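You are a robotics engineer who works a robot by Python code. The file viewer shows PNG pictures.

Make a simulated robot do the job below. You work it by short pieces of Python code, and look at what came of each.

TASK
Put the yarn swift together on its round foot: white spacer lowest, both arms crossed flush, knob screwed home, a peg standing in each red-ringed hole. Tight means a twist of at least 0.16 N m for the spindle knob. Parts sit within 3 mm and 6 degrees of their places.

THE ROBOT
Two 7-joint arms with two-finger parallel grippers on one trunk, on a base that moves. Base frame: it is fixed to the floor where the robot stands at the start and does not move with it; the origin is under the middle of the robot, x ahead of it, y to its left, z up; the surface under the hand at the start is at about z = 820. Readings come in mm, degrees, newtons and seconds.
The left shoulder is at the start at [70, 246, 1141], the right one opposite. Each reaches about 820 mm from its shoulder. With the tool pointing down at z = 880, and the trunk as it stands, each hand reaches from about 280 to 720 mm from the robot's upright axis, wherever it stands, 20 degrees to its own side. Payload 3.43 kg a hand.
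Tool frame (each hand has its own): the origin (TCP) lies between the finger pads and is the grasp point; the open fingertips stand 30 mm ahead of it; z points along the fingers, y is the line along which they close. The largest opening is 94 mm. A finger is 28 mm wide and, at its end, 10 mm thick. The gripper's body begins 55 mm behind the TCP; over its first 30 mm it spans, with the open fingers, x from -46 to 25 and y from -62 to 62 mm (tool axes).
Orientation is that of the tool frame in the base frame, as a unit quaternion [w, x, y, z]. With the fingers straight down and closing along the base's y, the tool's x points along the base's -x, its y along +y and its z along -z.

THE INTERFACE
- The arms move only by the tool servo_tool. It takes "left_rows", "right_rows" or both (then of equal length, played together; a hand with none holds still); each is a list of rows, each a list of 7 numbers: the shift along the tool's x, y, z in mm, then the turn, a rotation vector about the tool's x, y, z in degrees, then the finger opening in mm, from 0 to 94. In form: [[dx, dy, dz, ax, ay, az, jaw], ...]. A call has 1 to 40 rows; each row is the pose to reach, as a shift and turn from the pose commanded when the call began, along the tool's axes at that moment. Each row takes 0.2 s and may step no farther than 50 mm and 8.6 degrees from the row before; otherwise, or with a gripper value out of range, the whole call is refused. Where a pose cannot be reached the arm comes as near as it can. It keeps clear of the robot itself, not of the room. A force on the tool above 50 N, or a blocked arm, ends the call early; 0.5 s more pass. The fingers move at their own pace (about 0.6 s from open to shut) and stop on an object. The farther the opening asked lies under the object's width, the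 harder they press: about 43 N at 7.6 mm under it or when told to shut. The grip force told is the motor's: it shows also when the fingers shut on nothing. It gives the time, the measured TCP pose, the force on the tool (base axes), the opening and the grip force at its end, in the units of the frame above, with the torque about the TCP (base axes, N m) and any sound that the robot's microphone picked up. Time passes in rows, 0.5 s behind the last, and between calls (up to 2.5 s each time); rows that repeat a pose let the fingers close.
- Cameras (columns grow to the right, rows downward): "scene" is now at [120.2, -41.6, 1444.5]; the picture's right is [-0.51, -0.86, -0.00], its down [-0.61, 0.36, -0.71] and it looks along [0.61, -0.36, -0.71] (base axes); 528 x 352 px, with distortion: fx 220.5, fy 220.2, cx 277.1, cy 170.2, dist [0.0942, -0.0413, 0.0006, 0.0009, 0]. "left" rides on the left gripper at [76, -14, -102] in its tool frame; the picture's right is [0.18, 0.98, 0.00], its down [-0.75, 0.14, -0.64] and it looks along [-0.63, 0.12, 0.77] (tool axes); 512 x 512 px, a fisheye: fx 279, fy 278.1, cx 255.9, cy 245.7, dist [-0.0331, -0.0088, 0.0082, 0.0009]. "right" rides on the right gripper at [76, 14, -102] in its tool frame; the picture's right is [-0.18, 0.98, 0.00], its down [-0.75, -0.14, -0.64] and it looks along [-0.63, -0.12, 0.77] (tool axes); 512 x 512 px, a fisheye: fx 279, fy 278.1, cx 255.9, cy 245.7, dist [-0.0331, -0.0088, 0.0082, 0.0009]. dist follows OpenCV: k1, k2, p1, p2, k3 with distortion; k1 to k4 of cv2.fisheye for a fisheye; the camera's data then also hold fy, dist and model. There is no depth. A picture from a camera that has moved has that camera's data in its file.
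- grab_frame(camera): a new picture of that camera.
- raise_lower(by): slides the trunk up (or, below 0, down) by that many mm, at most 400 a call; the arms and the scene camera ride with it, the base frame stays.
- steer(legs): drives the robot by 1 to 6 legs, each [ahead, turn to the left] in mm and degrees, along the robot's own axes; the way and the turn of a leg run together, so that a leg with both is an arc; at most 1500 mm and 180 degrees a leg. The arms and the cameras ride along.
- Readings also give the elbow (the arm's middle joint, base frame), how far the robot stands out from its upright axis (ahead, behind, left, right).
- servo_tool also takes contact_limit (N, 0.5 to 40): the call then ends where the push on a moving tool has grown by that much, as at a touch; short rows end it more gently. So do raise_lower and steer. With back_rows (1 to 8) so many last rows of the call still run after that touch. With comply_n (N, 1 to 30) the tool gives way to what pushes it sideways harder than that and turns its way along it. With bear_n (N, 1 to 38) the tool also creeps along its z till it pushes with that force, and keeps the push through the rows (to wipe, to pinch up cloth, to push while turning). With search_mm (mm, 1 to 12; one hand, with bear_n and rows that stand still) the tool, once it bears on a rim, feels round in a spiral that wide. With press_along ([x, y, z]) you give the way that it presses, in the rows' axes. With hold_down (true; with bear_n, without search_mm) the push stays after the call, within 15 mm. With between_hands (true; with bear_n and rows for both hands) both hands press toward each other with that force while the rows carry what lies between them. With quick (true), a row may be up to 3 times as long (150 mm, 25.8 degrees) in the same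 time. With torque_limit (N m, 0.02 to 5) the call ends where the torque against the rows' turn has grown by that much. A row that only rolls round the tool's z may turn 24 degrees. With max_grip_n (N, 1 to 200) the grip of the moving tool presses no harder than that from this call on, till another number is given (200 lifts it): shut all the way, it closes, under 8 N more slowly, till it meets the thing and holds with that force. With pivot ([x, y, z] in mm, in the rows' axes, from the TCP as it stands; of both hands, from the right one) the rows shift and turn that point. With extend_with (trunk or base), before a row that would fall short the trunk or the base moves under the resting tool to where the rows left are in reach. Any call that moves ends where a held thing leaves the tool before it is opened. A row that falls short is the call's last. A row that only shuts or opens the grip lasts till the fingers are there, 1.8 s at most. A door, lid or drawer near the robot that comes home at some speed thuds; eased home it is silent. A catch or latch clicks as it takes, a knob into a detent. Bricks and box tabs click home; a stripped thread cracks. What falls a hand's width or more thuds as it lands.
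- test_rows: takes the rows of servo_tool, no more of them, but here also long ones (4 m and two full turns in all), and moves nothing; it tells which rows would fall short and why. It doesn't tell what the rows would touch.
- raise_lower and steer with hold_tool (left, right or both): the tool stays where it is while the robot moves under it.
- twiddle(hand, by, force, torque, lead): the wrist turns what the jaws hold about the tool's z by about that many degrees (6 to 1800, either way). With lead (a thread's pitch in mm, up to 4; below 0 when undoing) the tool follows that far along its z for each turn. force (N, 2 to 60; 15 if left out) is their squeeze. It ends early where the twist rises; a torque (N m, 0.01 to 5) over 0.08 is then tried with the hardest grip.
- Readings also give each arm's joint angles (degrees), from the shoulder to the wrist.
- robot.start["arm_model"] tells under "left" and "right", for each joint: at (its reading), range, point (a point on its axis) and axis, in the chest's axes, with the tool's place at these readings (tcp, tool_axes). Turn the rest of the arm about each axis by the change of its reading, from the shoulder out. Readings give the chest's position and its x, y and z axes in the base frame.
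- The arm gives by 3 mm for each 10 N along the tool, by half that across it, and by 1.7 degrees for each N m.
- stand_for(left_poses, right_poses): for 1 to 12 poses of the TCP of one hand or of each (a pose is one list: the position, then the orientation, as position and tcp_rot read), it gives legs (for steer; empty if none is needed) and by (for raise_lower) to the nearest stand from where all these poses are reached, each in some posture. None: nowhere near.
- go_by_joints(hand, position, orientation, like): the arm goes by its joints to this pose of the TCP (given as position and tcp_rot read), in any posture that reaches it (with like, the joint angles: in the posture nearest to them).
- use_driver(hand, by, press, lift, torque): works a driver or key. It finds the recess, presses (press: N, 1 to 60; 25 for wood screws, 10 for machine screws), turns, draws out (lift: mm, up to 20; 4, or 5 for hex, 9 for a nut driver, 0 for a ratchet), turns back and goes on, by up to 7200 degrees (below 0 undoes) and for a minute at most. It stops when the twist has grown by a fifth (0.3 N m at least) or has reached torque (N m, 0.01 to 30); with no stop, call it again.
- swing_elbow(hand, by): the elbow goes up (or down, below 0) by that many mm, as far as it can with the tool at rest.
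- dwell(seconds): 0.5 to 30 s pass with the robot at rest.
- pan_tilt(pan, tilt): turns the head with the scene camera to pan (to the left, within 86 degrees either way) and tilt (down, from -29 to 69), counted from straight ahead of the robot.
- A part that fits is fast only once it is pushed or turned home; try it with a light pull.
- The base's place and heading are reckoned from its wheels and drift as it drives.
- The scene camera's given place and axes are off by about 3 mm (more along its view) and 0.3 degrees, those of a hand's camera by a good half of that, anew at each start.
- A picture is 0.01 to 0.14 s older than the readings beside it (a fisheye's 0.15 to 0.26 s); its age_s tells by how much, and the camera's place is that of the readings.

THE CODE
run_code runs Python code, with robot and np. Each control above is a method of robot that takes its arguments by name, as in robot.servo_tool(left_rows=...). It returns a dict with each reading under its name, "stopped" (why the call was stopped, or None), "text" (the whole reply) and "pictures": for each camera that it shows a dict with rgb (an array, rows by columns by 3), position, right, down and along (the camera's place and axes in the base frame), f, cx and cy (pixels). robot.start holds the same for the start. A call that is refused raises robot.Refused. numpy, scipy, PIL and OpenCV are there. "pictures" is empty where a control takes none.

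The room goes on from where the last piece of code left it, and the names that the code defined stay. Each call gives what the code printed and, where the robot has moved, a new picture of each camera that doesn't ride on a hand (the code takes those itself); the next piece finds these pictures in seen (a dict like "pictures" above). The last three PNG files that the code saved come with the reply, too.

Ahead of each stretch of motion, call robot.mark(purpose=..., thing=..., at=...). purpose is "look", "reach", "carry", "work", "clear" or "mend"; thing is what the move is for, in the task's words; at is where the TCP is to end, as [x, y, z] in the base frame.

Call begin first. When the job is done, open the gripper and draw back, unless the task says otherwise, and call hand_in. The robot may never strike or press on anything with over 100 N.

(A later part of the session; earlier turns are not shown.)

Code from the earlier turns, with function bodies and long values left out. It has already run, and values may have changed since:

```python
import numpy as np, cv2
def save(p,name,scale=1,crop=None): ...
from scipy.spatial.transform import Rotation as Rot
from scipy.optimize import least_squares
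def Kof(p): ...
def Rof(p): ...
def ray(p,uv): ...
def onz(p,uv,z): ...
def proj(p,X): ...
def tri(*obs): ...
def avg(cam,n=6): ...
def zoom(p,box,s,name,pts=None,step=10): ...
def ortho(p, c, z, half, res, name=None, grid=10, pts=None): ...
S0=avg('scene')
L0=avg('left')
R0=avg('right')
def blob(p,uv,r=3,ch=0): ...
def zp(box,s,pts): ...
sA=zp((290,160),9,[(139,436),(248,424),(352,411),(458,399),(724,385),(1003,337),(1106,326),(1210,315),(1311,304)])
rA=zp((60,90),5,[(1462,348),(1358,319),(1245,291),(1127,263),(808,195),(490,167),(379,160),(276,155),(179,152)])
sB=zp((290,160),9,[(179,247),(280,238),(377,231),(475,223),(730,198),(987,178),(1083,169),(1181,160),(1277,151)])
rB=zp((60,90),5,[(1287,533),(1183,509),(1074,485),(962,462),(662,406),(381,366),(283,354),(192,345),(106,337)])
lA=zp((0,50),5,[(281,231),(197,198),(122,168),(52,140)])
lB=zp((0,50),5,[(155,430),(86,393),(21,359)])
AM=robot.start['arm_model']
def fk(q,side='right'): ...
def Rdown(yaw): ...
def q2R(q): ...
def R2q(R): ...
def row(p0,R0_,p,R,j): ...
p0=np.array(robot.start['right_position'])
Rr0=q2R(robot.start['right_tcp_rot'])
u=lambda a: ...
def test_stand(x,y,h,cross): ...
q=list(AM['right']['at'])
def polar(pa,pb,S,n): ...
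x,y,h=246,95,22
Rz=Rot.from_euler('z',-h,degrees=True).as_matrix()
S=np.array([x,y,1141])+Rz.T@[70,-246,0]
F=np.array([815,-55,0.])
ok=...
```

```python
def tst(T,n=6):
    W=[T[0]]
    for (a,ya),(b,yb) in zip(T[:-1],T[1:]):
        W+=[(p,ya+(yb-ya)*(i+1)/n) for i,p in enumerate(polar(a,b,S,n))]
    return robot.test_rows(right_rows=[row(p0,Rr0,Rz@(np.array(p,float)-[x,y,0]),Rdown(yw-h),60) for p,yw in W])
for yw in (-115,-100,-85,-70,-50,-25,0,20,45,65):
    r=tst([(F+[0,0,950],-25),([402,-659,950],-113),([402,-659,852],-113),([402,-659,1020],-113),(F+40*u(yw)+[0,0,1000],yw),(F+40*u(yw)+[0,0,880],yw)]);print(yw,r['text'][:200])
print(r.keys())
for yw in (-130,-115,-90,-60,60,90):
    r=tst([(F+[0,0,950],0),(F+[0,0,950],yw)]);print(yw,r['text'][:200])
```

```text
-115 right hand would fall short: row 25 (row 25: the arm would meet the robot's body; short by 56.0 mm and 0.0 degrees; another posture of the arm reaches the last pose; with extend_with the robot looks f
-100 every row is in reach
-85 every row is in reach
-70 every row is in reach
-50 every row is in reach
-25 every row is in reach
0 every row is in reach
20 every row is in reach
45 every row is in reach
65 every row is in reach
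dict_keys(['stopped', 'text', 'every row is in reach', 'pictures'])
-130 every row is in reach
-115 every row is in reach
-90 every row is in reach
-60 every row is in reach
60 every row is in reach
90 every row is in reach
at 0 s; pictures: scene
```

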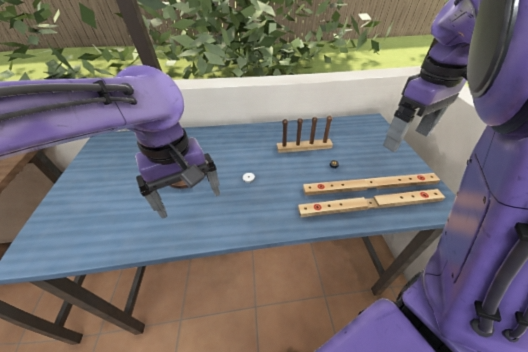

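```python
robot.mark(purpose='reach',thing='white spacer',at=[727,-243,1168])
r=robot.steer(legs=[[60,24],[205,-2]]);print(r['text']);last=r
S1=avg('scene');L1=avg('left');R1=avg('right')
save(S1,'a.png',3);save(L1,'b.png',2);save(R1,'c.png',2)
g=robot.grab_frame(camera='right');print(g.keys(),g['text'])
for p in (S1,L1,R1): print({k:np.round(p[k],4).tolist() for k in ('position','right','down','along')})
```

```text
clock: 3.5
left_position: [680.6, 220.5, 1100.0]
left_tcp_rot: [0.001, -0.187, 0.982, 0.0]
left_wrist_force: [0.7, -0.8, 0.2]
left_moment: [0.0, -0.05, -0.02]
left_opening: 94.0
left_gripper_force: 0.1
left_joint angles: [151.7, -7.2, 42.3, 85.4, 8.8, -82.0, 69.7]
left_elbow: [383.7, 348.0, 1379.0]
right_position: [722.0, -252.9, 1169.4]
right_tcp_rot: [0.002, -0.188, 0.982, 0.0]
right_wrist_force: [0.4, -0.2, -0.3]
right_moment: [0.03, 0.0, 0.01]
right_opening: 94.1
right_gripper_force: 0.0
right_joint angles: [169.6, -10.6, -54.9, 109.0, 41.1, -88.3, -32.7]
right_elbow: [453.4, -61.6, 1423.4]
trunk travel left (down, up): [-721.0, 119.0]
robot x, y, heading: [246.1, 88.4, 21.6]
stands out: [508.0, 272.0, 309.0, 556.0]
chest position: [244.4, 88.7, 1140.5]
chest axes: [[0.9295, 0.3689, 0.001], [-0.3689, 0.9295, 0.0001], [-0.0009, -0.0005, 1.0]]
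head pan, tilt: [-30.6, 45.0]
dict_keys(['stopped', 'text', 'taken', 'pictures']) taken
{'position': [371.5, 93.8, 1444.6], 'right': [-0.1557, -0.9878, -0.0006], 'down': [-0.6974, 0.1104, -0.7081], 'along': [0.6995, -0.1098, -0.7061]}
{'position': [615.6, 179.2, 1203.0], 'right': [-0.5335, 0.8457, -0.0001], 'down': [0.6477, 0.4087, 0.6431], 'along': [0.5439, 0.343, -0.7658]}
{'position': [645.9, -267.5, 1269.8], 'right': [-0.1939, 0.981, 0.0017], 'down': [0.7504, 0.1472, 0.6443], 'along': [0.6319, 0.1262, -0.7648]}
at 4 s; pictures: scene, a.png, b.png, c.png
```

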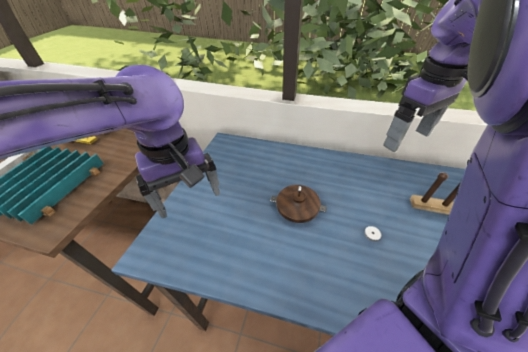

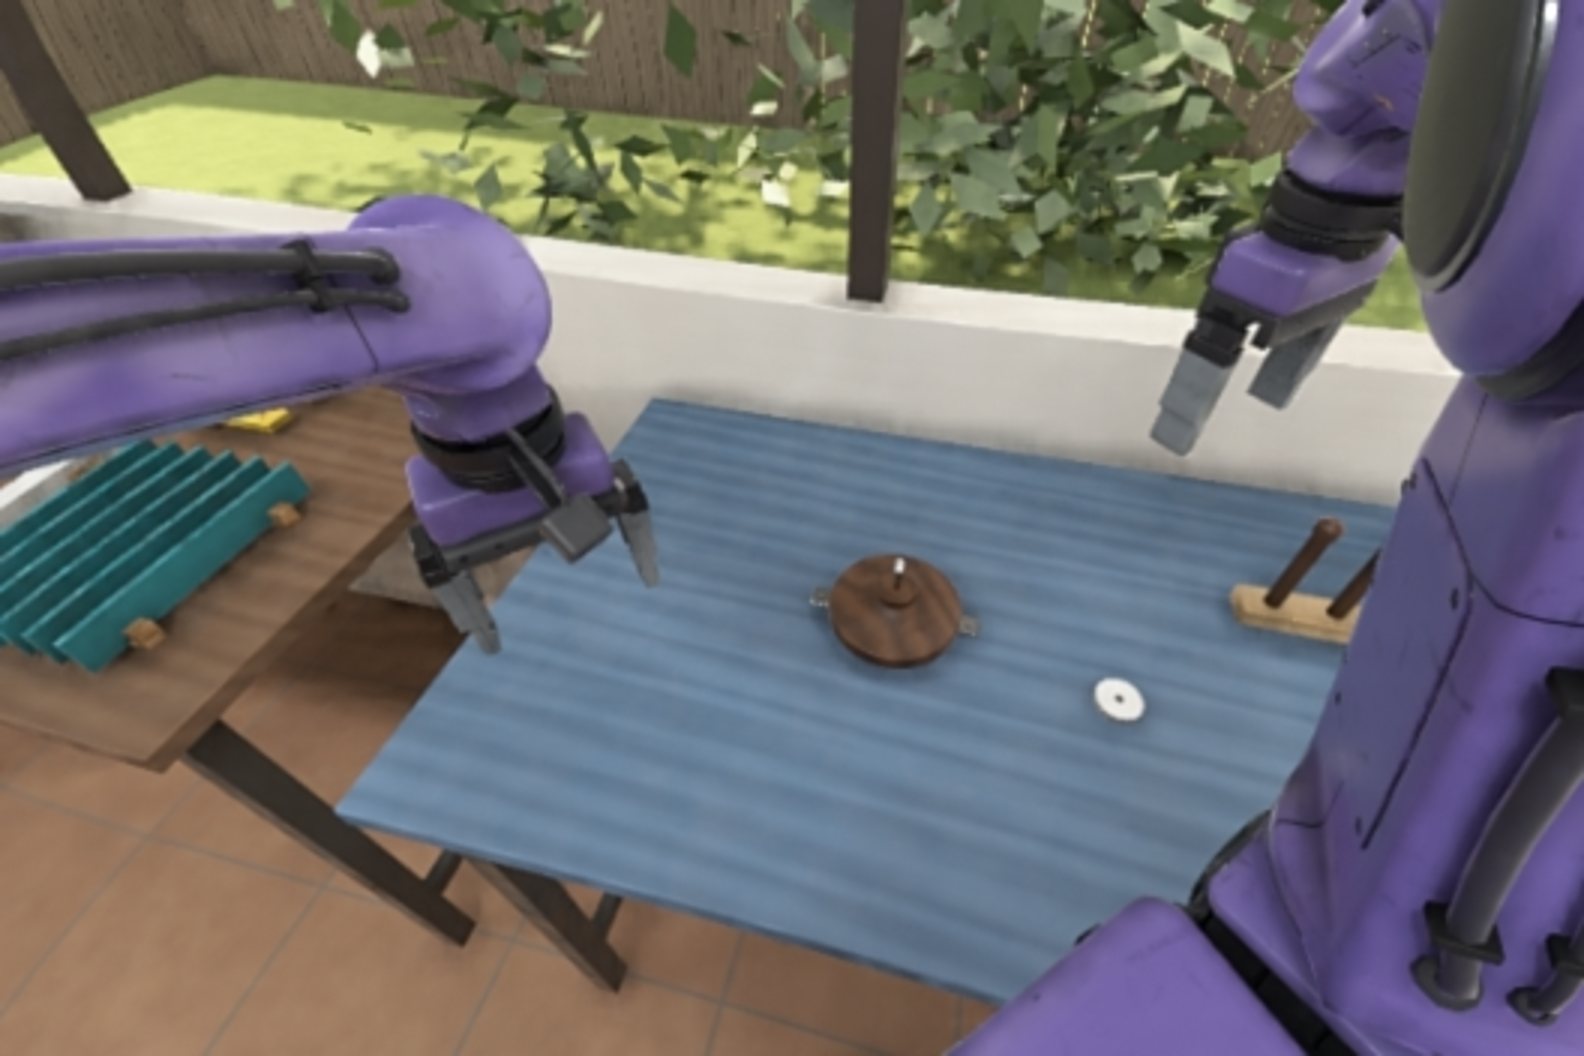

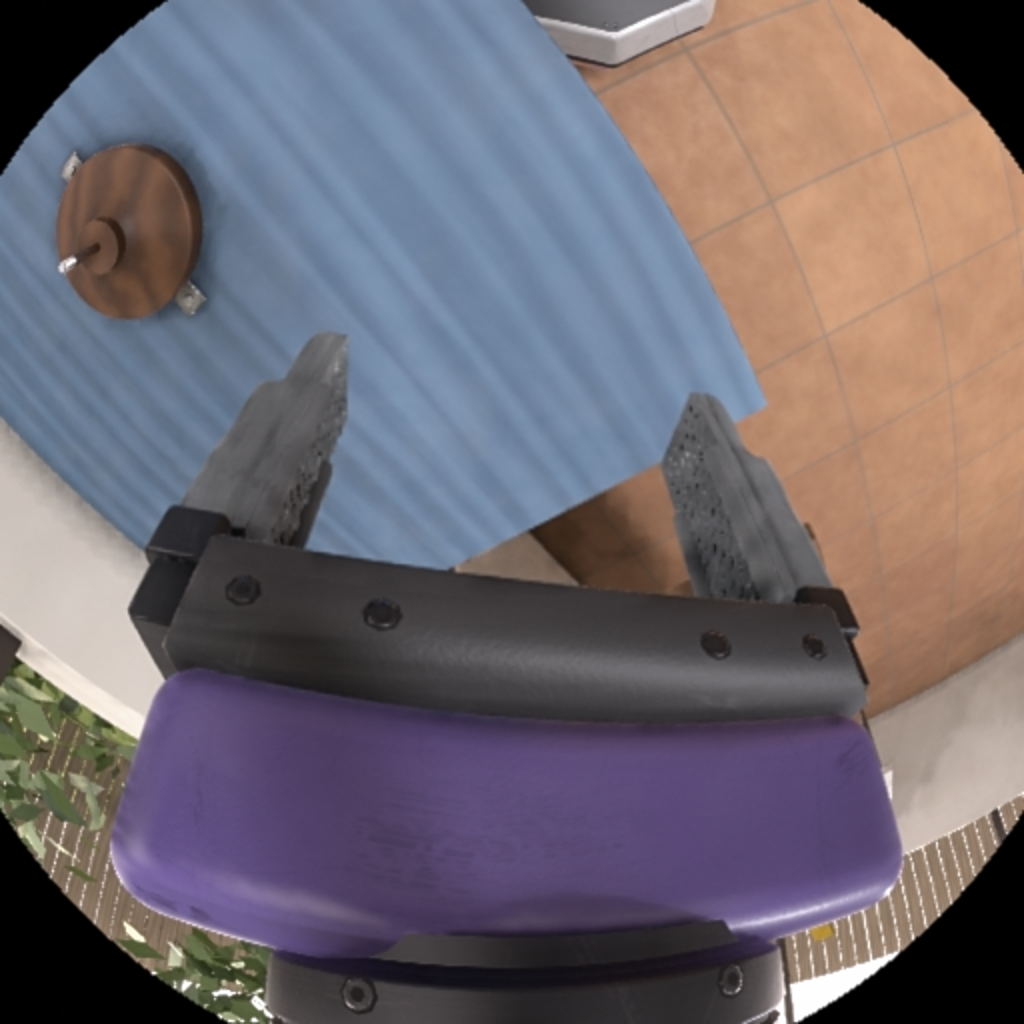

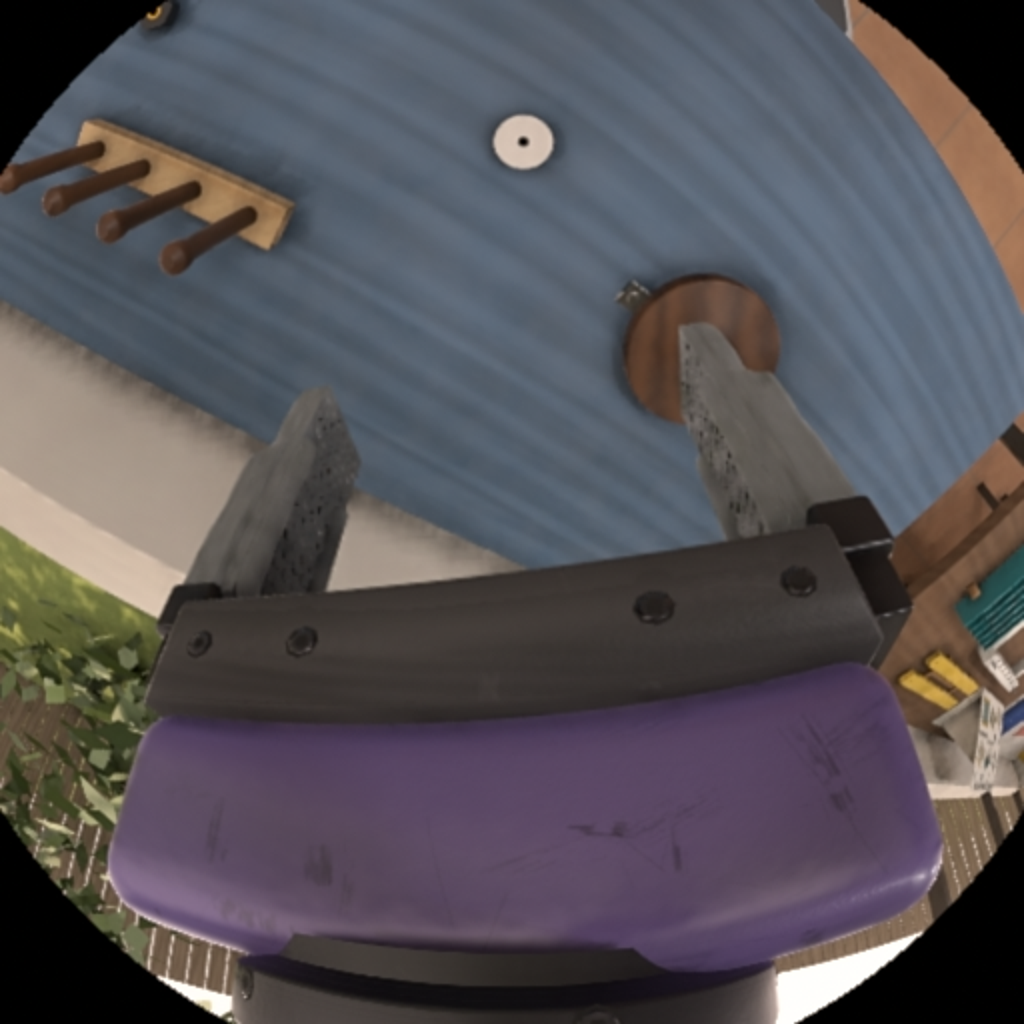

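```python
zoom(S1,(262,175,392,250),11,'a.png')
zoom(L1,(20,65,115,170),10,'b.png')
zoom(R1,(235,45,335,165),9,'c.png')
```

```text
at 4 s; pictures: a.png, b.png, c.png
```

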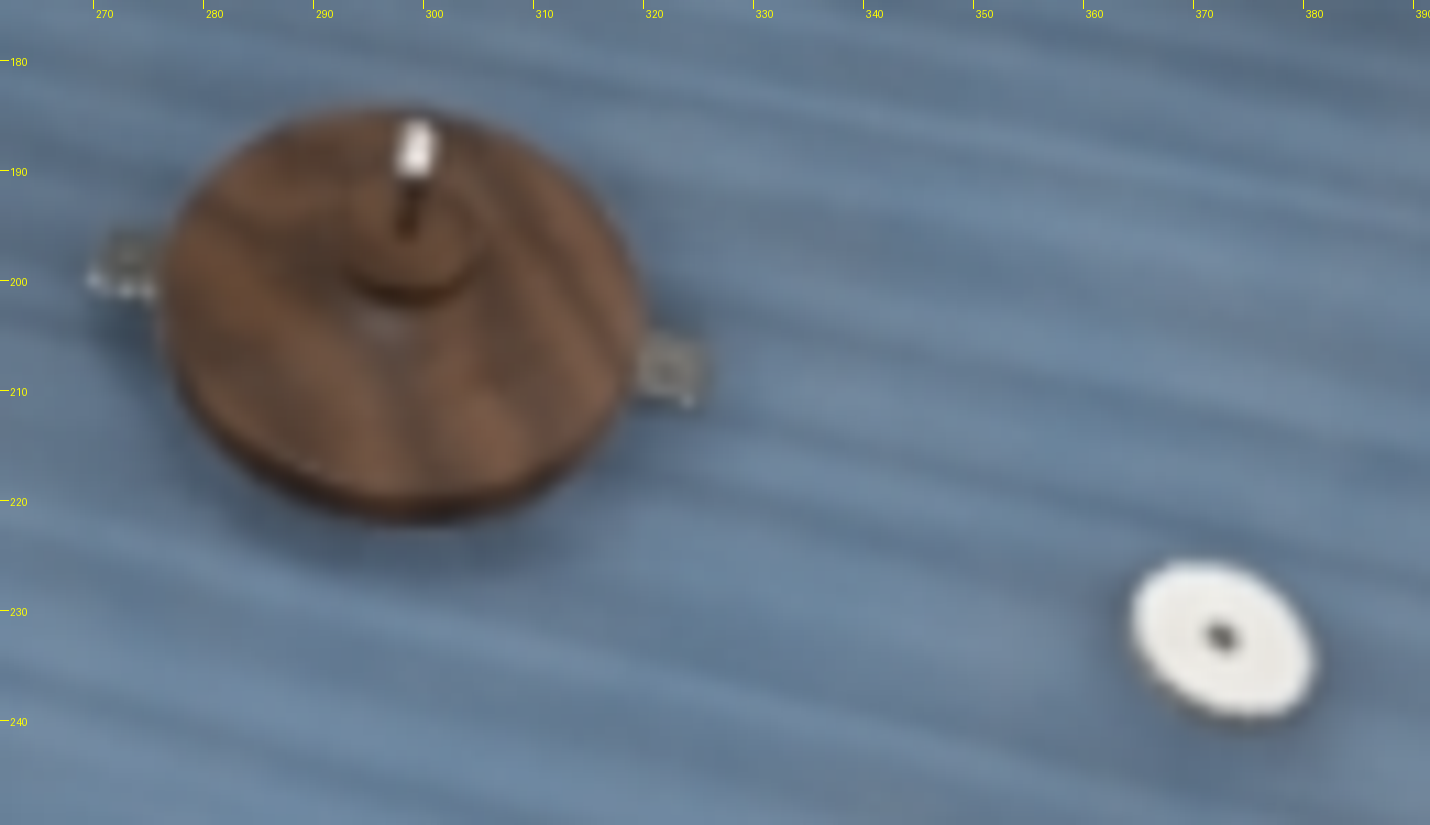

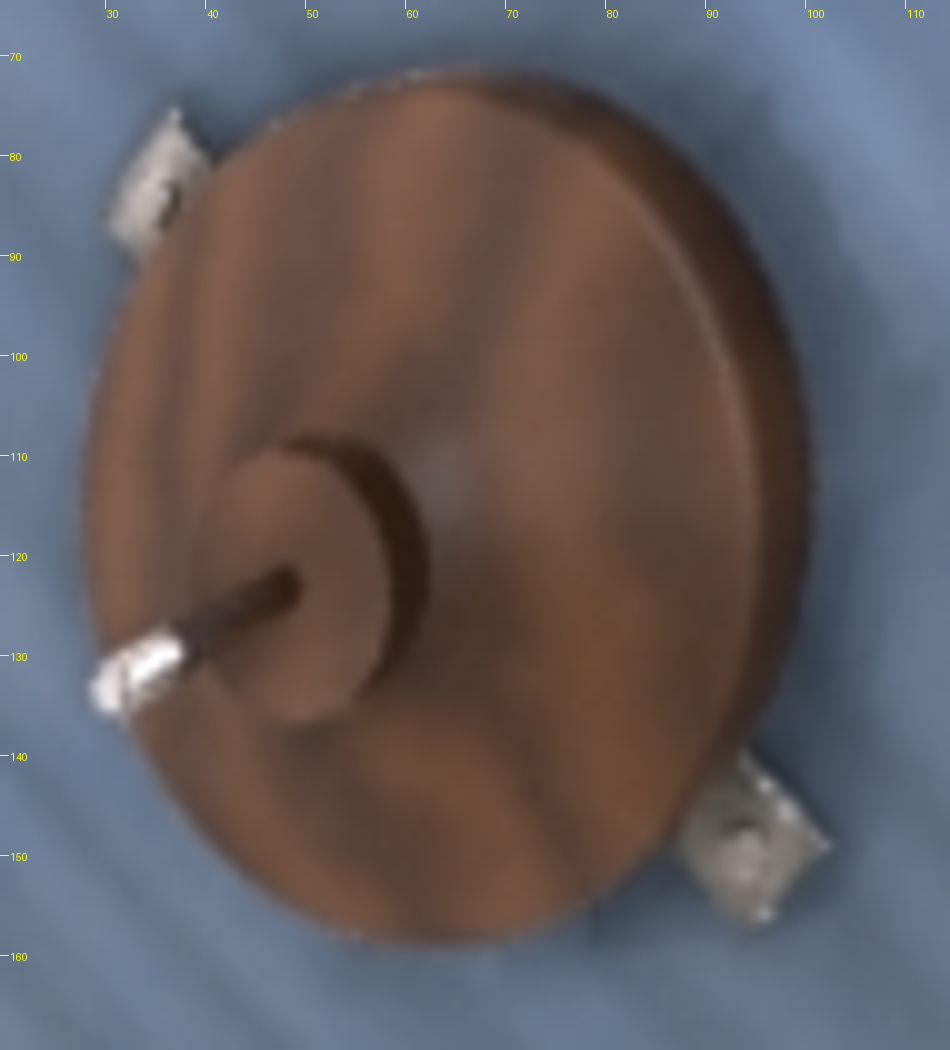

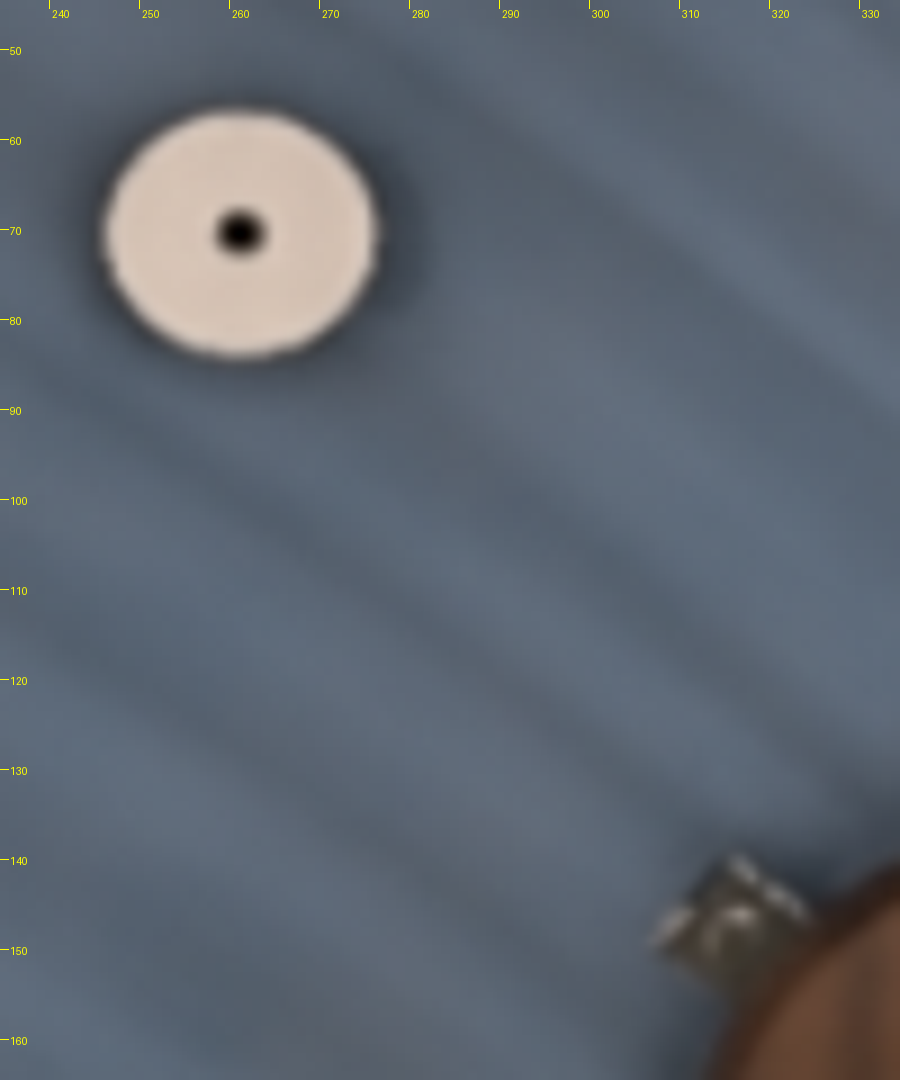

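```python
V={'S0':(S0,'scene',0),'L0':(L0,'left',0),'R0':(R0,'right',0),'S1':(S1,'scene',1),'L1':(L1,'left',1),'R1':(R1,'right',1)}
OBS=[]
def ob(v,n,uv,s=0.3): 
    global OBS
    OBS=[o for o in OBS if not(o[0]==v and o[1]==n)]+[(v,n,np.array(uv,float),s)]
for nm,S_,R_,L_ in(('A',sA,rA,lA),('B',sB,rB,lB)):
    for i in range(9):
        ob('S0',nm+str(i),blob(S0,S_[i],2),.2);ob('R0',nm+str(i),blob(R0,R_[i],4) if nm+str(i)!='A0' else R_[i],.2)
    for i,l in enumerate(L_): ob('L0',nm+str(i),l)
ob('S0','knob',(333.7,162.3),.5);ob('R0','knob',(235.4,233));ob('R1','knob',(76.5,6.3),1)
ob('S0','sp',blob(S0,(248.3,176.2),2),.2);ob('S1','sp',blob(S1,(372.5,232.4),3),.2);ob('R1','sp',blob(R1,(261.3,70.3),5),.2)
ob('S1','tip',(299.6,186.7),.4);ob('L1','tip',(30.7,133.6),.5)
ob('S1','boss',(298.5,195.2),.4);ob('L1','boss',(47.7,123.2),.5)
ob('S1','tab1',(322.3,207.8),.5);ob('R1','tab1',(316.6,148),.7);ob('L1','tab1',(35.5,84),.7);ob('L0','tab1',(179.3,272.5),1.5)
ob('S1','tab2',(273.3,198),.5);ob('L1','tab2',(94,149.5),.7)
for i,(a,b) in enumerate(zip([(284.5,121),(299.6,120),(314.2,118.8),(329,117.6)],[(87,128.5),(55,112.8),(27,100),(4.5,90)])): ob('S0','pt%d'%i,a,.4);ob('R1','pt%d'%i,b,.7)
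ob('L0','pt0',(14.4,282.6),.6);ob('S1','pt0',(442,176.8),.6)
for i,(a,b) in enumerate(zip([(283.9,144.7),(297.4,143.6),(311,142.2),(324.4,141)],[(124.5,107),(96.5,94.3),(71,83.3),(48.5,74)])): ob('S0','pb%d'%i,a,.5);ob('R1','pb%d'%i,b,1)
ob('L0','pb0',(39.5,244),.8)
PT={}
def corr(p,m,d,odo=None):
    q=dict(p);R=Rof(p);pos=np.array(p['position'])+m[:3]@R+d[:3]
    R=Rot.from_rotvec(np.radians(m[3:6])).as_matrix()@R@Rot.from_rotvec(np.radians(d[3:])).as_matrix().T
    if odo is not None:
        Z=Rot.from_euler('z',odo[2],degrees=True).as_matrix();pos=Z@pos+[odo[0],odo[1],0];R=R@Z.T
    q['position']=pos;q['right'],q['down'],q['along']=R
    if len(m)>6: q['f']=p['f']*(1+m[6]/100);q['fy']=p['fy']*(1+m[6]/100)
    return q
VS={}  # per-view sigmas
EXTRA=[]
def BA(show=True):
    global PT,MNT,VC,COV
    names=sorted({o[1] for o in OBS});vs=list(V)
    for n in names:
        if n not in PT: PT[n]=tri(*[(V[o[0]][0],o[2]) for o in OBS if o[1]==n])[0]
    x0=np.r_[np.zeros(21+3+6*len(vs)),np.concatenate([PT[n] for n in names])]
    byv={v:[o for o in OBS if o[0]==v] for v in vs}
    def un(x):
        m={c:x[7*i:7*i+7] for i,c in enumerate(['scene','left','right'])};odo=x[21:24]
        d={v:x[24+6*i:30+6*i] for i,v in enumerate(vs)};k=24+6*len(vs)
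        X={n:x[k+3*i:k+3*i+3] for i,n in enumerate(names)}
        C={v:corr(V[v][0],m[V[v][1]],d[v],odo if V[v][2]==0 else None) for v in vs}
        return m,odo,d,X,C
    def f(x):
        m,odo,d,X,C=un(x);r=[m['scene']/[3,3,5,.3,.3,.3,.3],m['left']/[1.8,1.8,3,.2,.2,.2,.3],m['right']/[1.8,1.8,3,.2,.2,.2,.3],odo/[5,5,.7]]
        for v in vs:
            s=VS.get(v,(1,.1));r.append(d[v]/np.repeat(s,3))
            if byv[v]: r.append(((proj(C[v],np.array([X[o[1]] for o in byv[v]]))-np.array([o[2] for o in byv[v]]))/np.array([o[3] for o in byv[v]])[:,None]).ravel())
        zs=[X[a+str(i)][2] for a in 'AB' for i in range(9) if a+str(i)!='A4'];r.append((np.array(zs)-np.mean(zs))/.3)
        r.append((X['tip']-X['boss'])[:2]/.2)
        for e in EXTRA: r.append(np.atleast_1d(e(X,m)))
        return np.concatenate(r)
    s=least_squares(f,x0,loss='soft_l1',f_scale=2);MNT,odo,d,PT,VC=un(s.x)
    sd=np.sqrt(np.diag(np.linalg.pinv(s.jac.T@s.jac)));ms,_,_,COV,_=un(sd)
    print('cost',round(s.cost,1),'dof',len(s.fun)-len(x0),'odo',odo)
    for c in MNT: print(c,np.round(MNT[c],2).tolist(),'+-',np.round(ms[c],2).tolist())
    if show:
        for n in (names if show is True else show): print(n,PT[n],'+-',COV[n])
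    return d
d=BA()
```

```text
cost 11.1 dof 79 odo [-0.1  1.1 -0.4]
scene [1.57, 0.03, 2.12, 0.03, -0.43, 0.12, 0.07] +- [2.31, 2.28, 3.33, 0.17, 0.18, 0.15, 0.28]
left [1.19, -0.77, -1.05, 0.0, -0.02, -0.08, -0.08] +- [1.72, 1.6, 2.5, 0.17, 0.18, 0.16, 0.27]
right [-0.19, 1.18, 1.2, 0.03, 0.03, 0.01, -0.01] +- [1.75, 1.62, 2.42, 0.17, 0.17, 0.15, 0.27]
A0 [ 438.7 -349.9  833.6] +- [2.6 2.9 3.9]
A1 [ 423.5 -387.1  833.7] +- [2.7 3.  3.9]
A2 [ 408.  -424.5  833.6] +- [2.8 3.2 3.9]
A3 [ 392.2 -462.1  833.6] +- [2.9 3.4 3.9]
A4 [ 351.4 -559.8  824. ] +- [3.3 3.9 4.1]
A5 [ 311.2 -658.4  833.7] +- [3.7 4.6 3.9]
A6 [ 295.7 -695.9  833.7] +- [3.9 4.9 3.9]
A7 [ 279.9 -733.4  833.6] +- [4.1 5.2 3.9]
A8 [ 264.4 -770.7  833.7] +- [4.3 5.5 3.9]
B0 [ 504.9 -418.4  833.7] +- [2.7 3.2 3.9]
B1 [ 488.4 -455.5  833.6] +- [2.7 3.4 3.9]
B2 [ 472.  -492.5  833.6] +- [2.8 3.6 3.9]
B3 [ 455.5 -529.4  833.6] +- [2.9 3.8 3.9]
B4 [ 412.2 -626.6  833.6] +- [3.3 4.4 3.9]
B5 [ 369.  -723.7  833.6] +- [3.8 5.1 3.9]
B6 [ 352.5 -760.9  833.6] +- [4.  5.4 3.9]
B7 [ 336.1 -798.1  833.6] +- [4.2 5.7 3.9]
B8 [ 319.8 -835.1  833.6] +- [4.4 6.  3.9]
boss [818.7 -56.8 862.7] +- [3.8 2.8 5.3]
knob [ 561.6 -584.4  831.1] +- [3.1 4.2 4.5]
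pb0 [ 753.2 -465.5  839.8] +- [3.5 4.3 5.2]
pb1 [ 731.  -521.9  838.1] +- [3.7 5.1 6.2]
pb2 [ 707.3 -578.2  839.1] +- [3.6 5.7 6.2]
pb3 [ 684.  -634.6  838.6] +- [3.6 6.3 6.2]
pt0 [ 755.2 -466.8  956.1] +- [2.9 3.9 3.8]
pt1 [ 730.8 -522.1  957.5] +- [3.  4.7 4.4]
pt2 [ 707.5 -577.6  957.9] +- [3.  5.2 4.4]
pt3 [ 686.3 -635.5  954.4] +- [3.  5.8 4.5]
sp [ 672.3 -254.2  827.5] +- [2.4 2.3 3.9]
tab1 [ 783.7 -134.7  822.8] +- [2.8 2.2 4.2]
tab2 [851.7  23.7 821.8] +- [6.3 3.3 9.1]
tip [818.7 -56.7 905.9] +- [3.8 2.8 4.8]
at 4 s; pictures: none, as the robot has not moved
```

```python
CAMT=np.array([76.,14,-102])
def yawof(R): return np.degrees(np.arctan2(-R[1,0],-R[0,0]))
CP=np.array([722.0,-252.6,1168.3]);CR=Rdown(21.7);CJ=94.
SH=np.array([400.,-114,1141])
LOG=[]
def plan(way,v=220,w=38,acc=500,jaw=None,jfrac=(0,1)):
    """way: list of (pos,yaw); smooth time law along the polyline, corners rounded"""
    P_=np.array([np.r_[CP,yawof(CR)]]+[np.r_[p,y] for p,y in way],float)
    seg=np.maximum(np.linalg.norm(np.diff(P_[:,:3],axis=0),axis=1)/v,np.abs(np.diff(P_[:,3]))/w)+1e-9
    T=np.r_[0,np.cumsum(seg)];ta=max(v/acc,.3)
    n=max(2,int(np.ceil((T[-1]+ta)/.2)));k=(T[-1]+ta)/n
    out=[]
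    for i in range(1,n+1):
        ts=i*k-np.linspace(0,ta,21);q=np.array([np.interp(ts,T,P_[:,j]).mean() for j in range(4)])
        s=np.clip((i/n-jfrac[0])/(jfrac[1]-jfrac[0]),0,1)
        out.append((q[:3],Rdown(q[3]),CJ if jaw is None else (jaw if s>0 else CJ)))
    return out
def torows(pl): return [row(CP,CR,p,R,j) for p,R,j in pl]
def rep(r):
    R=q2R(r['right_tcp_rot'])
    print('t',r['clock'],'stop',r['stopped'],'| cmd',CP,round(yawof(CR),1),'read-cmd',np.array(r['right_position'])-CP,'rot',np.round(np.degrees(Rot.from_matrix(R@CR.T).as_rotvec()),2).tolist(),
      '| F',r['right_wrist_force'],'M',r['right_moment'],'open',r['right_opening'],r['right_gripper_force'],'| q',r['right_joint angles'],'chest z',r['chest position'][2])
    ex={k:v for k,v in r.items() if k not in robot.start}
    if ex: print('   ',ex)
def run(pl,test=True,**kw):
    global CP,CR,CJ,last
    rows=torows(pl)
    if test:
        t=robot.test_rows(right_rows=rows)
        if 'every row' not in t['text']: raise Exception(t['text'])
    r=robot.servo_tool(right_rows=rows,**kw);last=r
    CP,CR,CJ=np.array(pl[-1][0],float),pl[-1][1],pl[-1][2]
    LOG.append((CP.copy(),CR.copy(),r,kw));rep(r);return r
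def go(way,v=220,w=38,jaw=None,jfrac=(0,1),**kw): return run(plan(way,v,w,jaw=jaw,jfrac=jfrac),**kw)
def grip(j,n=1,**kw): return run([(CP,CR,j)]*n,test=False,**kw)
POSE={}
def shot(name,n=6):
    p=avg('right',n);POSE[name]=(CP.copy(),CR.copy(),last);globals()[name]=p
    print(name,'cam in cmd tool',CR.T@(p['position']-CP));return p
robot.mark(purpose='reach',thing='white spacer',at=[672,-254,850])
go([([676,-254,960],3),([672,-254,890],0)],jaw=64,jfrac=(.3,1))
shot('R2');S2=avg('scene');save(R2,'a.png',2)
```

```text
t 5.7 stop None | cmd [ 672. -254.  890.] -0.0 read-cmd [-0.8 -1.8  1.4] rot [0.11, -0.11, 0.23] | F [0.1, -0.3, -0.2] M [-0.03, -0.01, 0.02] open 63.7 0.1 | q [148.4, 9.1, -47.5, 131.9, 50.3, -30.2, -56.1] chest z 1141.3
    {"right joints allow a turn about the tool's z of": [240.0, -170.0]}
R2 cam in cmd tool [  76.1   12.9 -102. ]
at 6 s; pictures: scene, a.png
```

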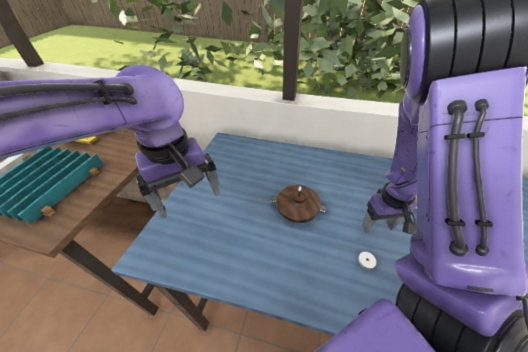

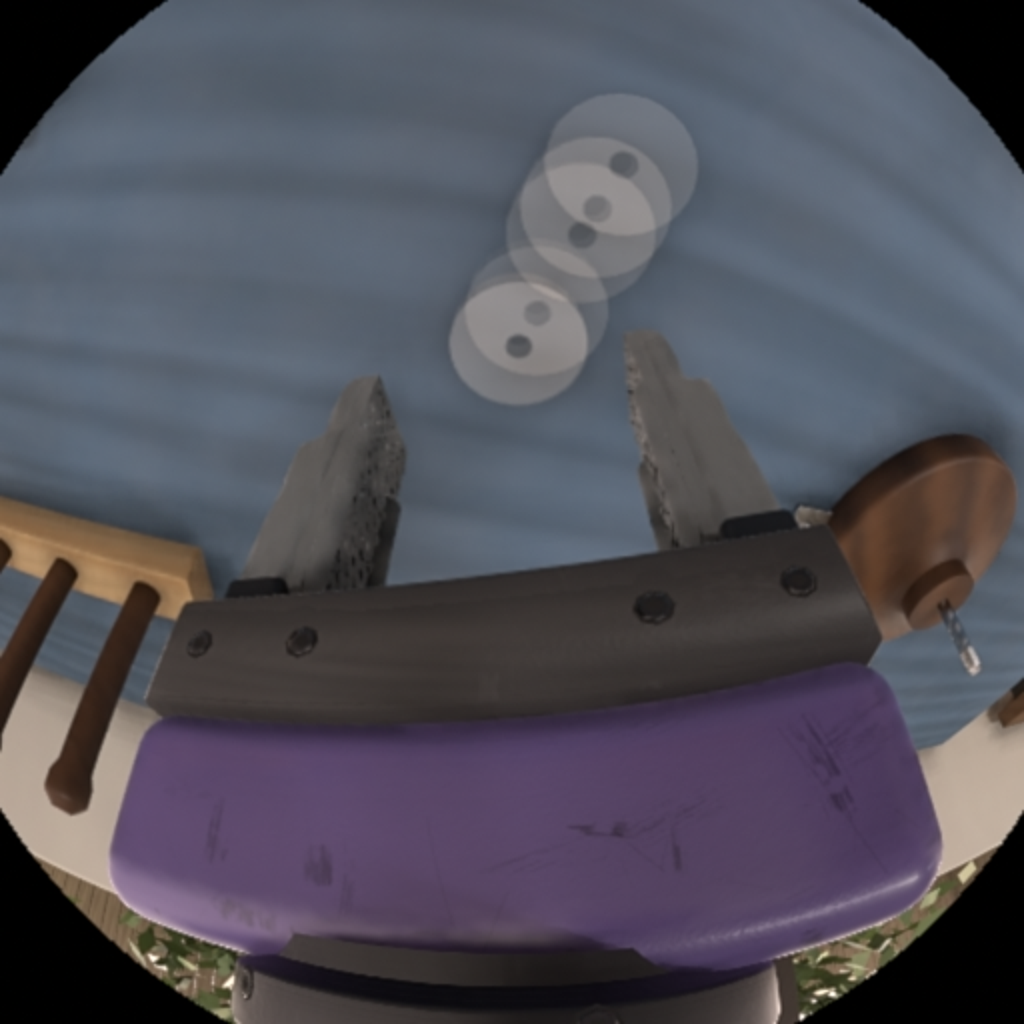

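```python
def white(p,thr=170):
    m=(p['rgb'].min(2)>thr).astype(np.uint8);n,l,st,c=cv2.connectedComponentsWithStats(m)
    return [(st[i,4],c[i].round(1)) for i in range(1,n) if st[i,4]>1500]
for i in range(4):
    p=robot.grab_frame(camera='right')['pictures']['right'];print(white(p,160))
shot('R2');S2=avg('scene');L2=avg('left');save(R2,'a.png',2);save(S2,'b.png',2)
```

```text
[(np.int32(3898), array([310.3,  81.7])), (np.int32(1565), array([489.3, 406.3]))]
[(np.int32(3894), array([310.3,  81.7]))]
[(np.int32(3871), array([310.4,  81.6]))]
[(np.int32(3930), array([310.3,  81.7])), (np.int32(2227), array([487.8, 399.6])), (np.int32(2369), array([ 33.5, 411.1]))]
R2 cam in cmd tool [  76.1   12.9 -102. ]
at 6 s; pictures: a.png, b.png
```

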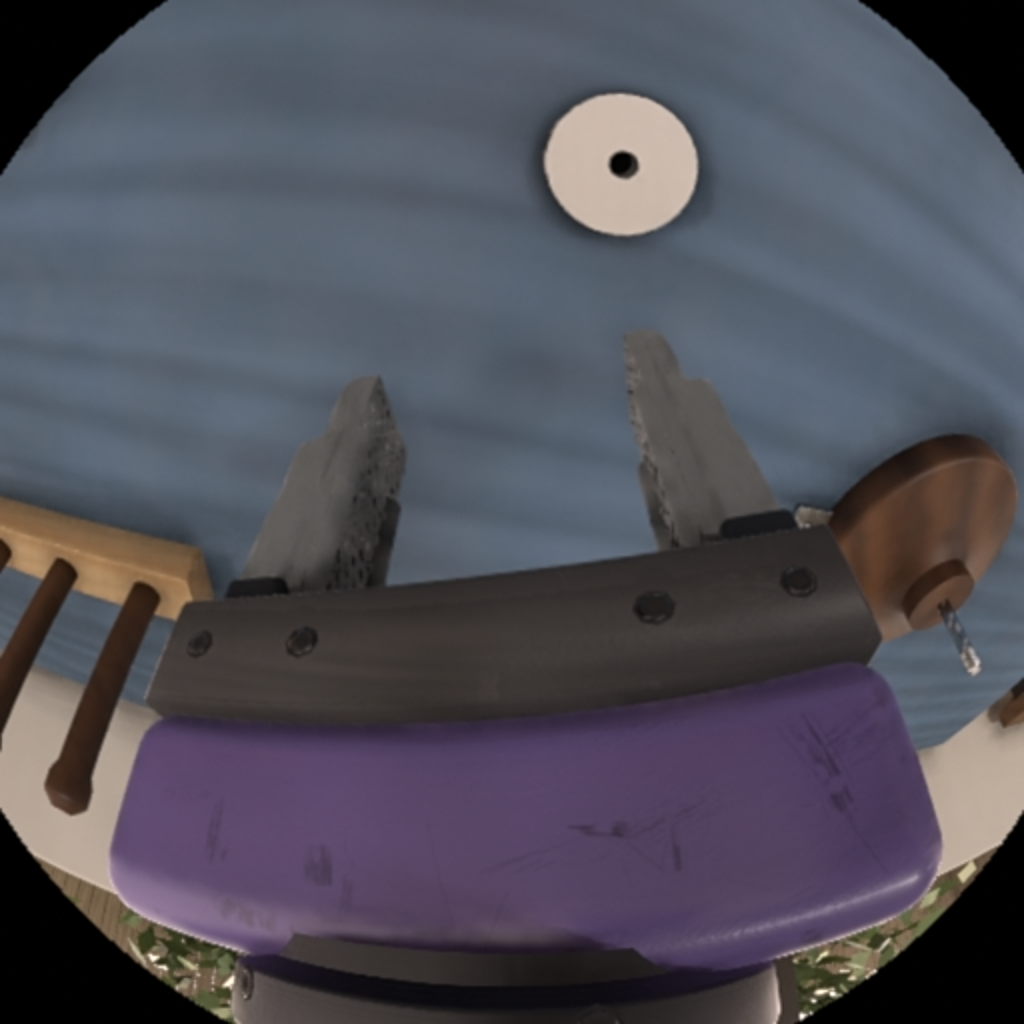

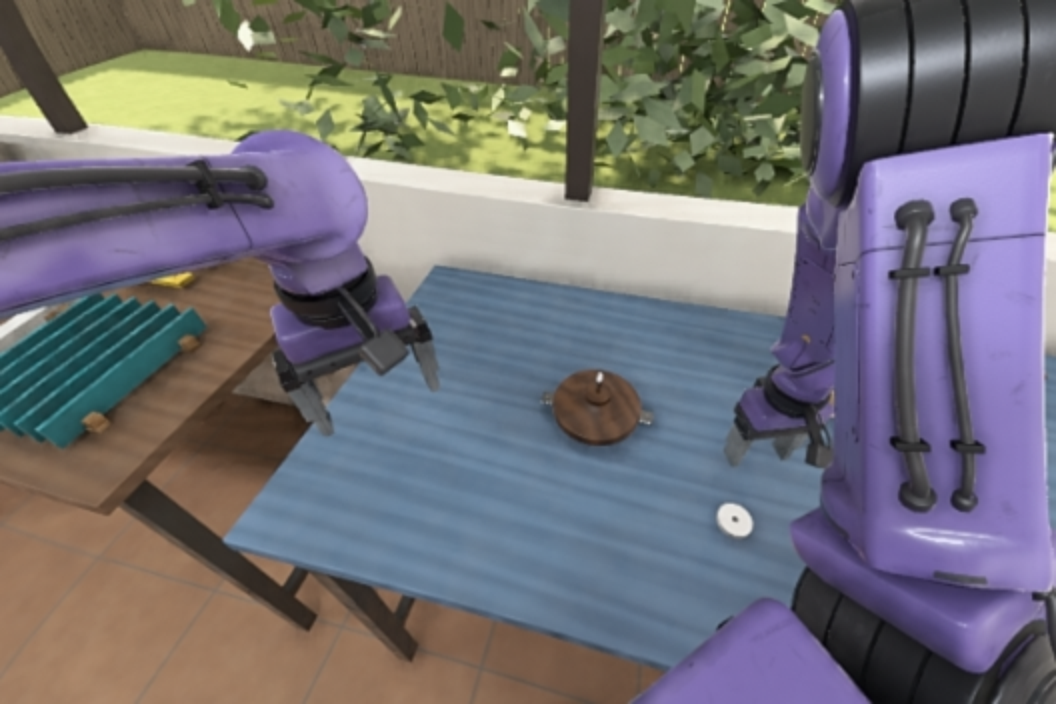

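```python
from scipy.ndimage import map_coordinates,gaussian_filter1d
def samp(p,X,w=(1/3,1/3,1/3)):
    uv=proj(p,X.reshape(-1,3));g=p['rgb'].astype(float)@np.array(w)
    return map_coordinates(g,[uv[:,1],uv[:,0]],order=3,mode='nearest').reshape(X.shape[:-1])
def circ(p,c,r,sign,angs=np.arange(0,360,6),win=2.5,w=(1/3,1/3,1/3),fixr=False,it=3):
    """horizontal circle; sign=-1: darker outside"""
    c=np.array(c,float);D=np.array([u(a) for a in angs])
    for k in range(it):
        t=np.linspace(-win,win,81);I=samp(p,c+D[:,None]*(r+t)[None,:,None],w)
        G=sign*gaussian_filter1d(I,2,axis=1,order=1);G=np.clip(G-0.5*G.max(1)[:,None],0,None)+1e-12
        e=(G*t).sum(1)/G.sum(1);E=c+D*(r+e)[:,None]
        s=least_squares(lambda x:np.linalg.norm(E[:,:2]-x[:2],axis=1)-(r if fixr else x[2]),[c[0],c[1],r],loss='soft_l1',f_scale=.15)
        c[:2]=s.x[:2];r=r if fixr else s.x[2]
    return c,round(r,2),round(float(np.std(s.fun)),2)
np.set_printoptions(precision=2)
c=onz(R2,(311.2,81.6),827);print(circ(R2,c,22,-1),circ(R2,c,4.2,1,win=1.5))
c1=onz(R1,(261.3,70.3),827);print(circ(R1,c1,22,-1,win=4),circ(R1,c1,4.2,1,win=3))
zoom(R2,(390,210,512,350),8,'a.png');zoom(R2,(0,240,120,420),6,'b.png');zoom(S2,(345,245,390,275),20,'c.png')
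print(robot.test_rows(right_rows=torows(plan([([c[0],c[1],880],0),([c[0],c[1],848],0)])))['text'])
```

```text
(array([ 616.83, -212.16,  827.  ]), np.float64(22.52), 0.11) (array([ 616.89, -212.06,  827.  ]), np.float64(4.24), 0.07)
(array([ 670.68, -253.63,  827.  ]), np.float64(22.39), 0.12) (array([ 670.38, -253.72,  827.  ]), np.float64(3.59), 0.08)
every row is in reach
at 6 s; pictures: scene, a.png, b.png, c.png
```

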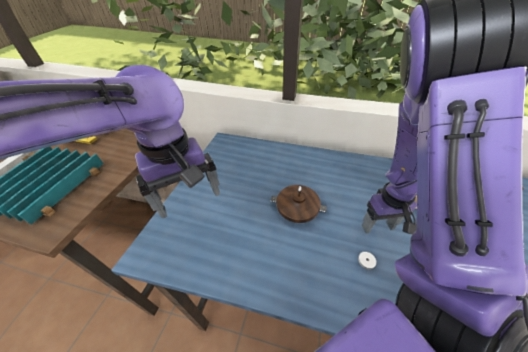

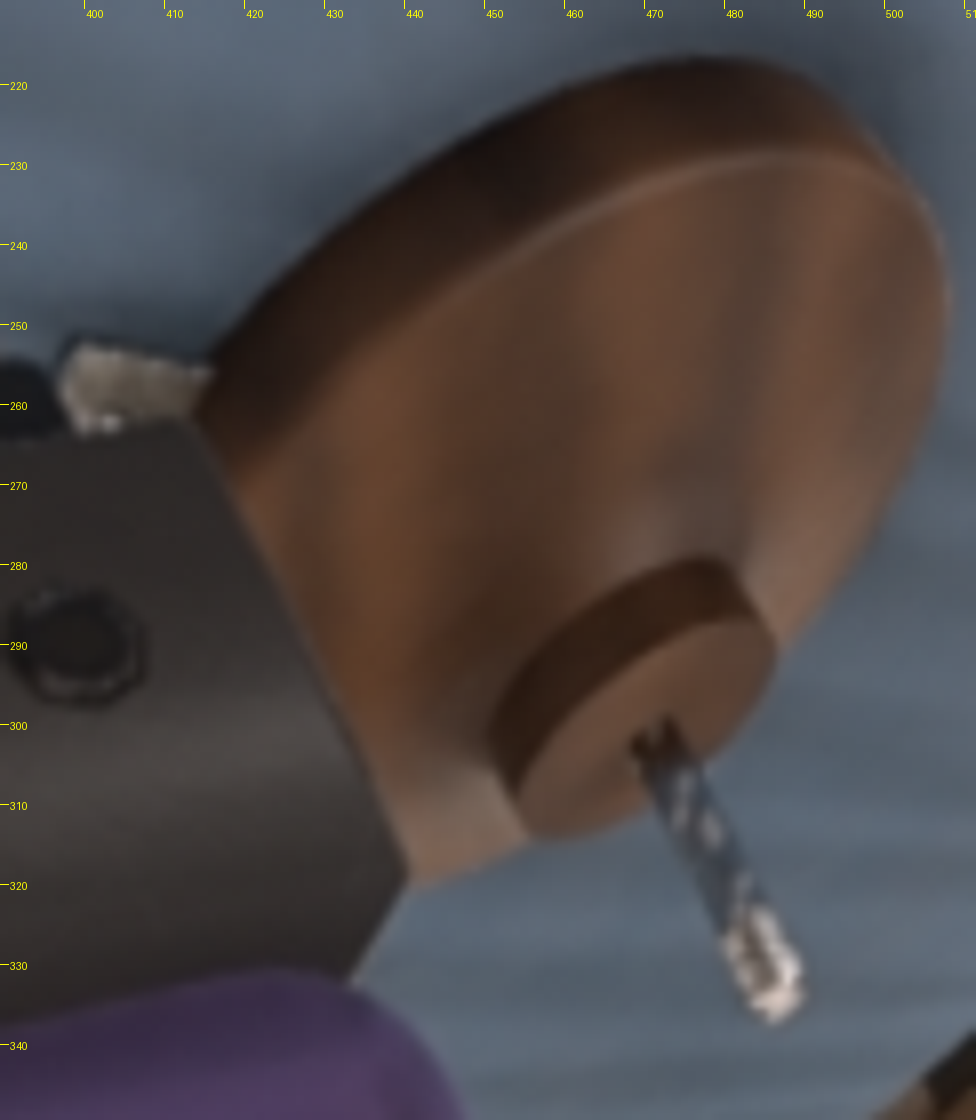

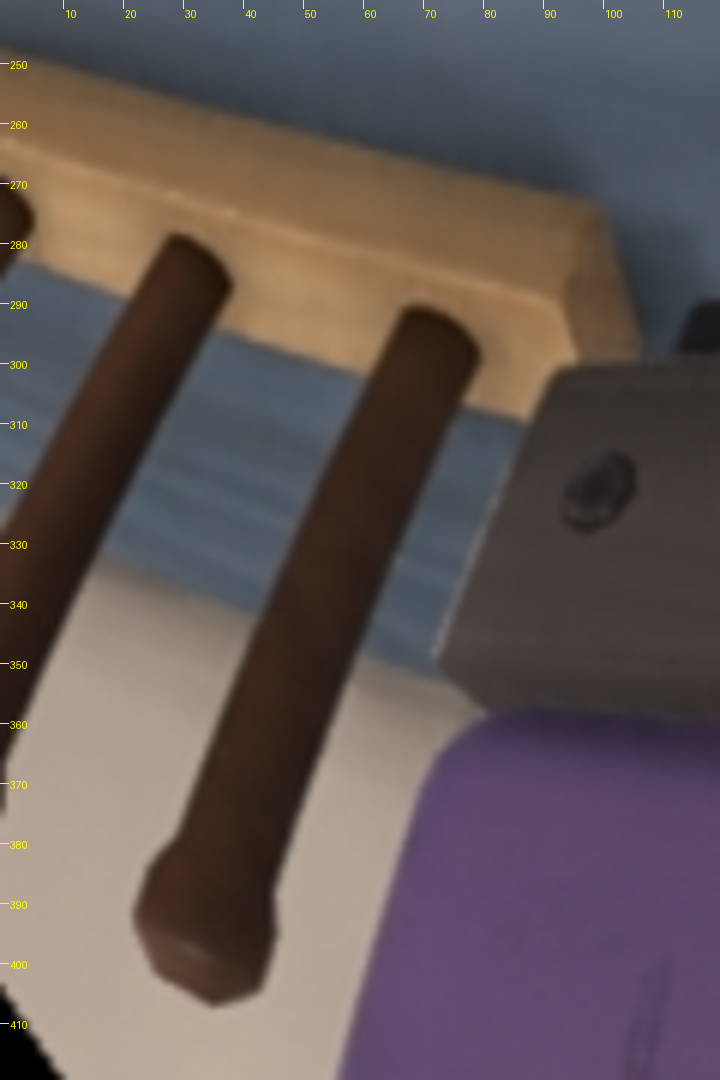

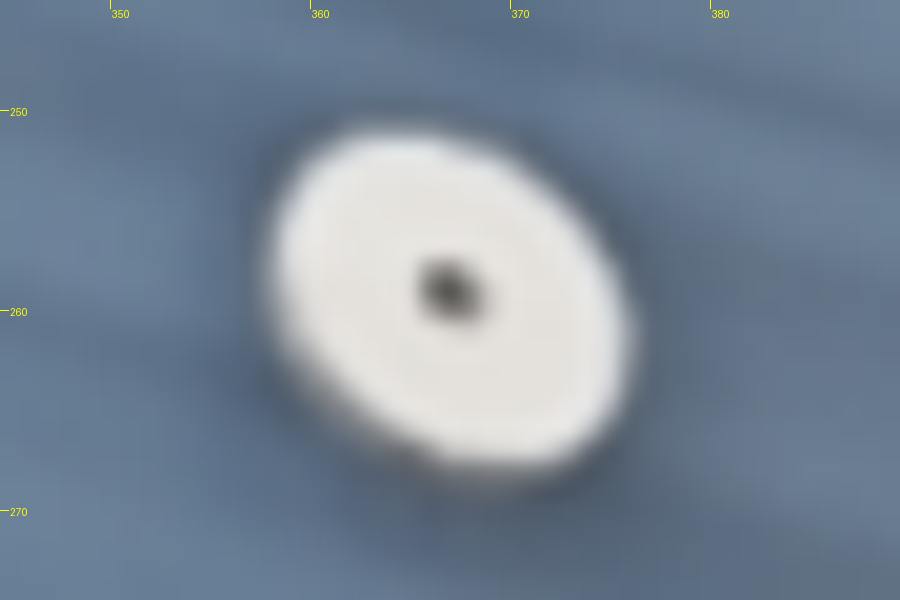

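```python
robot.mark(purpose='reach',thing='white spacer',at=[617,-212,850])
go([([617,-212,878],0)],v=160)
shot('R3');S3=avg('scene');save(R3,'a.png',2)
for z in (822,826,830,834):
    print(z,circ(R2,[617,-212,z],22,-1),circ(R3,[617,-212,z],22,-1,win=3.5,angs=np.arange(-100,101,5)),circ(R3,[617,-212,z],4.3,1,win=2.5))
zoom(R3,(200,140,320,250),9,'b.png')
```

```text
Traceback (most recent call last):
  File "code15", line 3, in <module>
    go([([617,-212,878],0)],v=160)
    ~~^^^^^^^^^^^^^^^^^^^^^^^^^^^^
  File "code12", line 35, in go
    def go(way,v=220,w=38,jaw=None,jfrac=(0,1),**kw): return run(plan(way,v,w,jaw=jaw,jfrac=jfrac),**kw)
                                                             ~~~^^^^^^^^^^^^^^^^^^^^^^^^^^^^^^^^^^^^^^^^
  File "code12", line 31, in run
    if 'every row' not in t['text']: raise Exception(t['text'])
                                     ^^^^^^^^^^^^^^^^^^^^^^^^^^
Exception: right hand would fall short: row 4 (row 4: joint 4 at its end (1 is at the shoulder); short by 5.0 mm and 0.0 degrees; the last pose is in reach with the trunk moved by 50.0 mm; with extend_with the robot looks for a place from which the rows are in reach)
at 6 s; pictures: scene
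```

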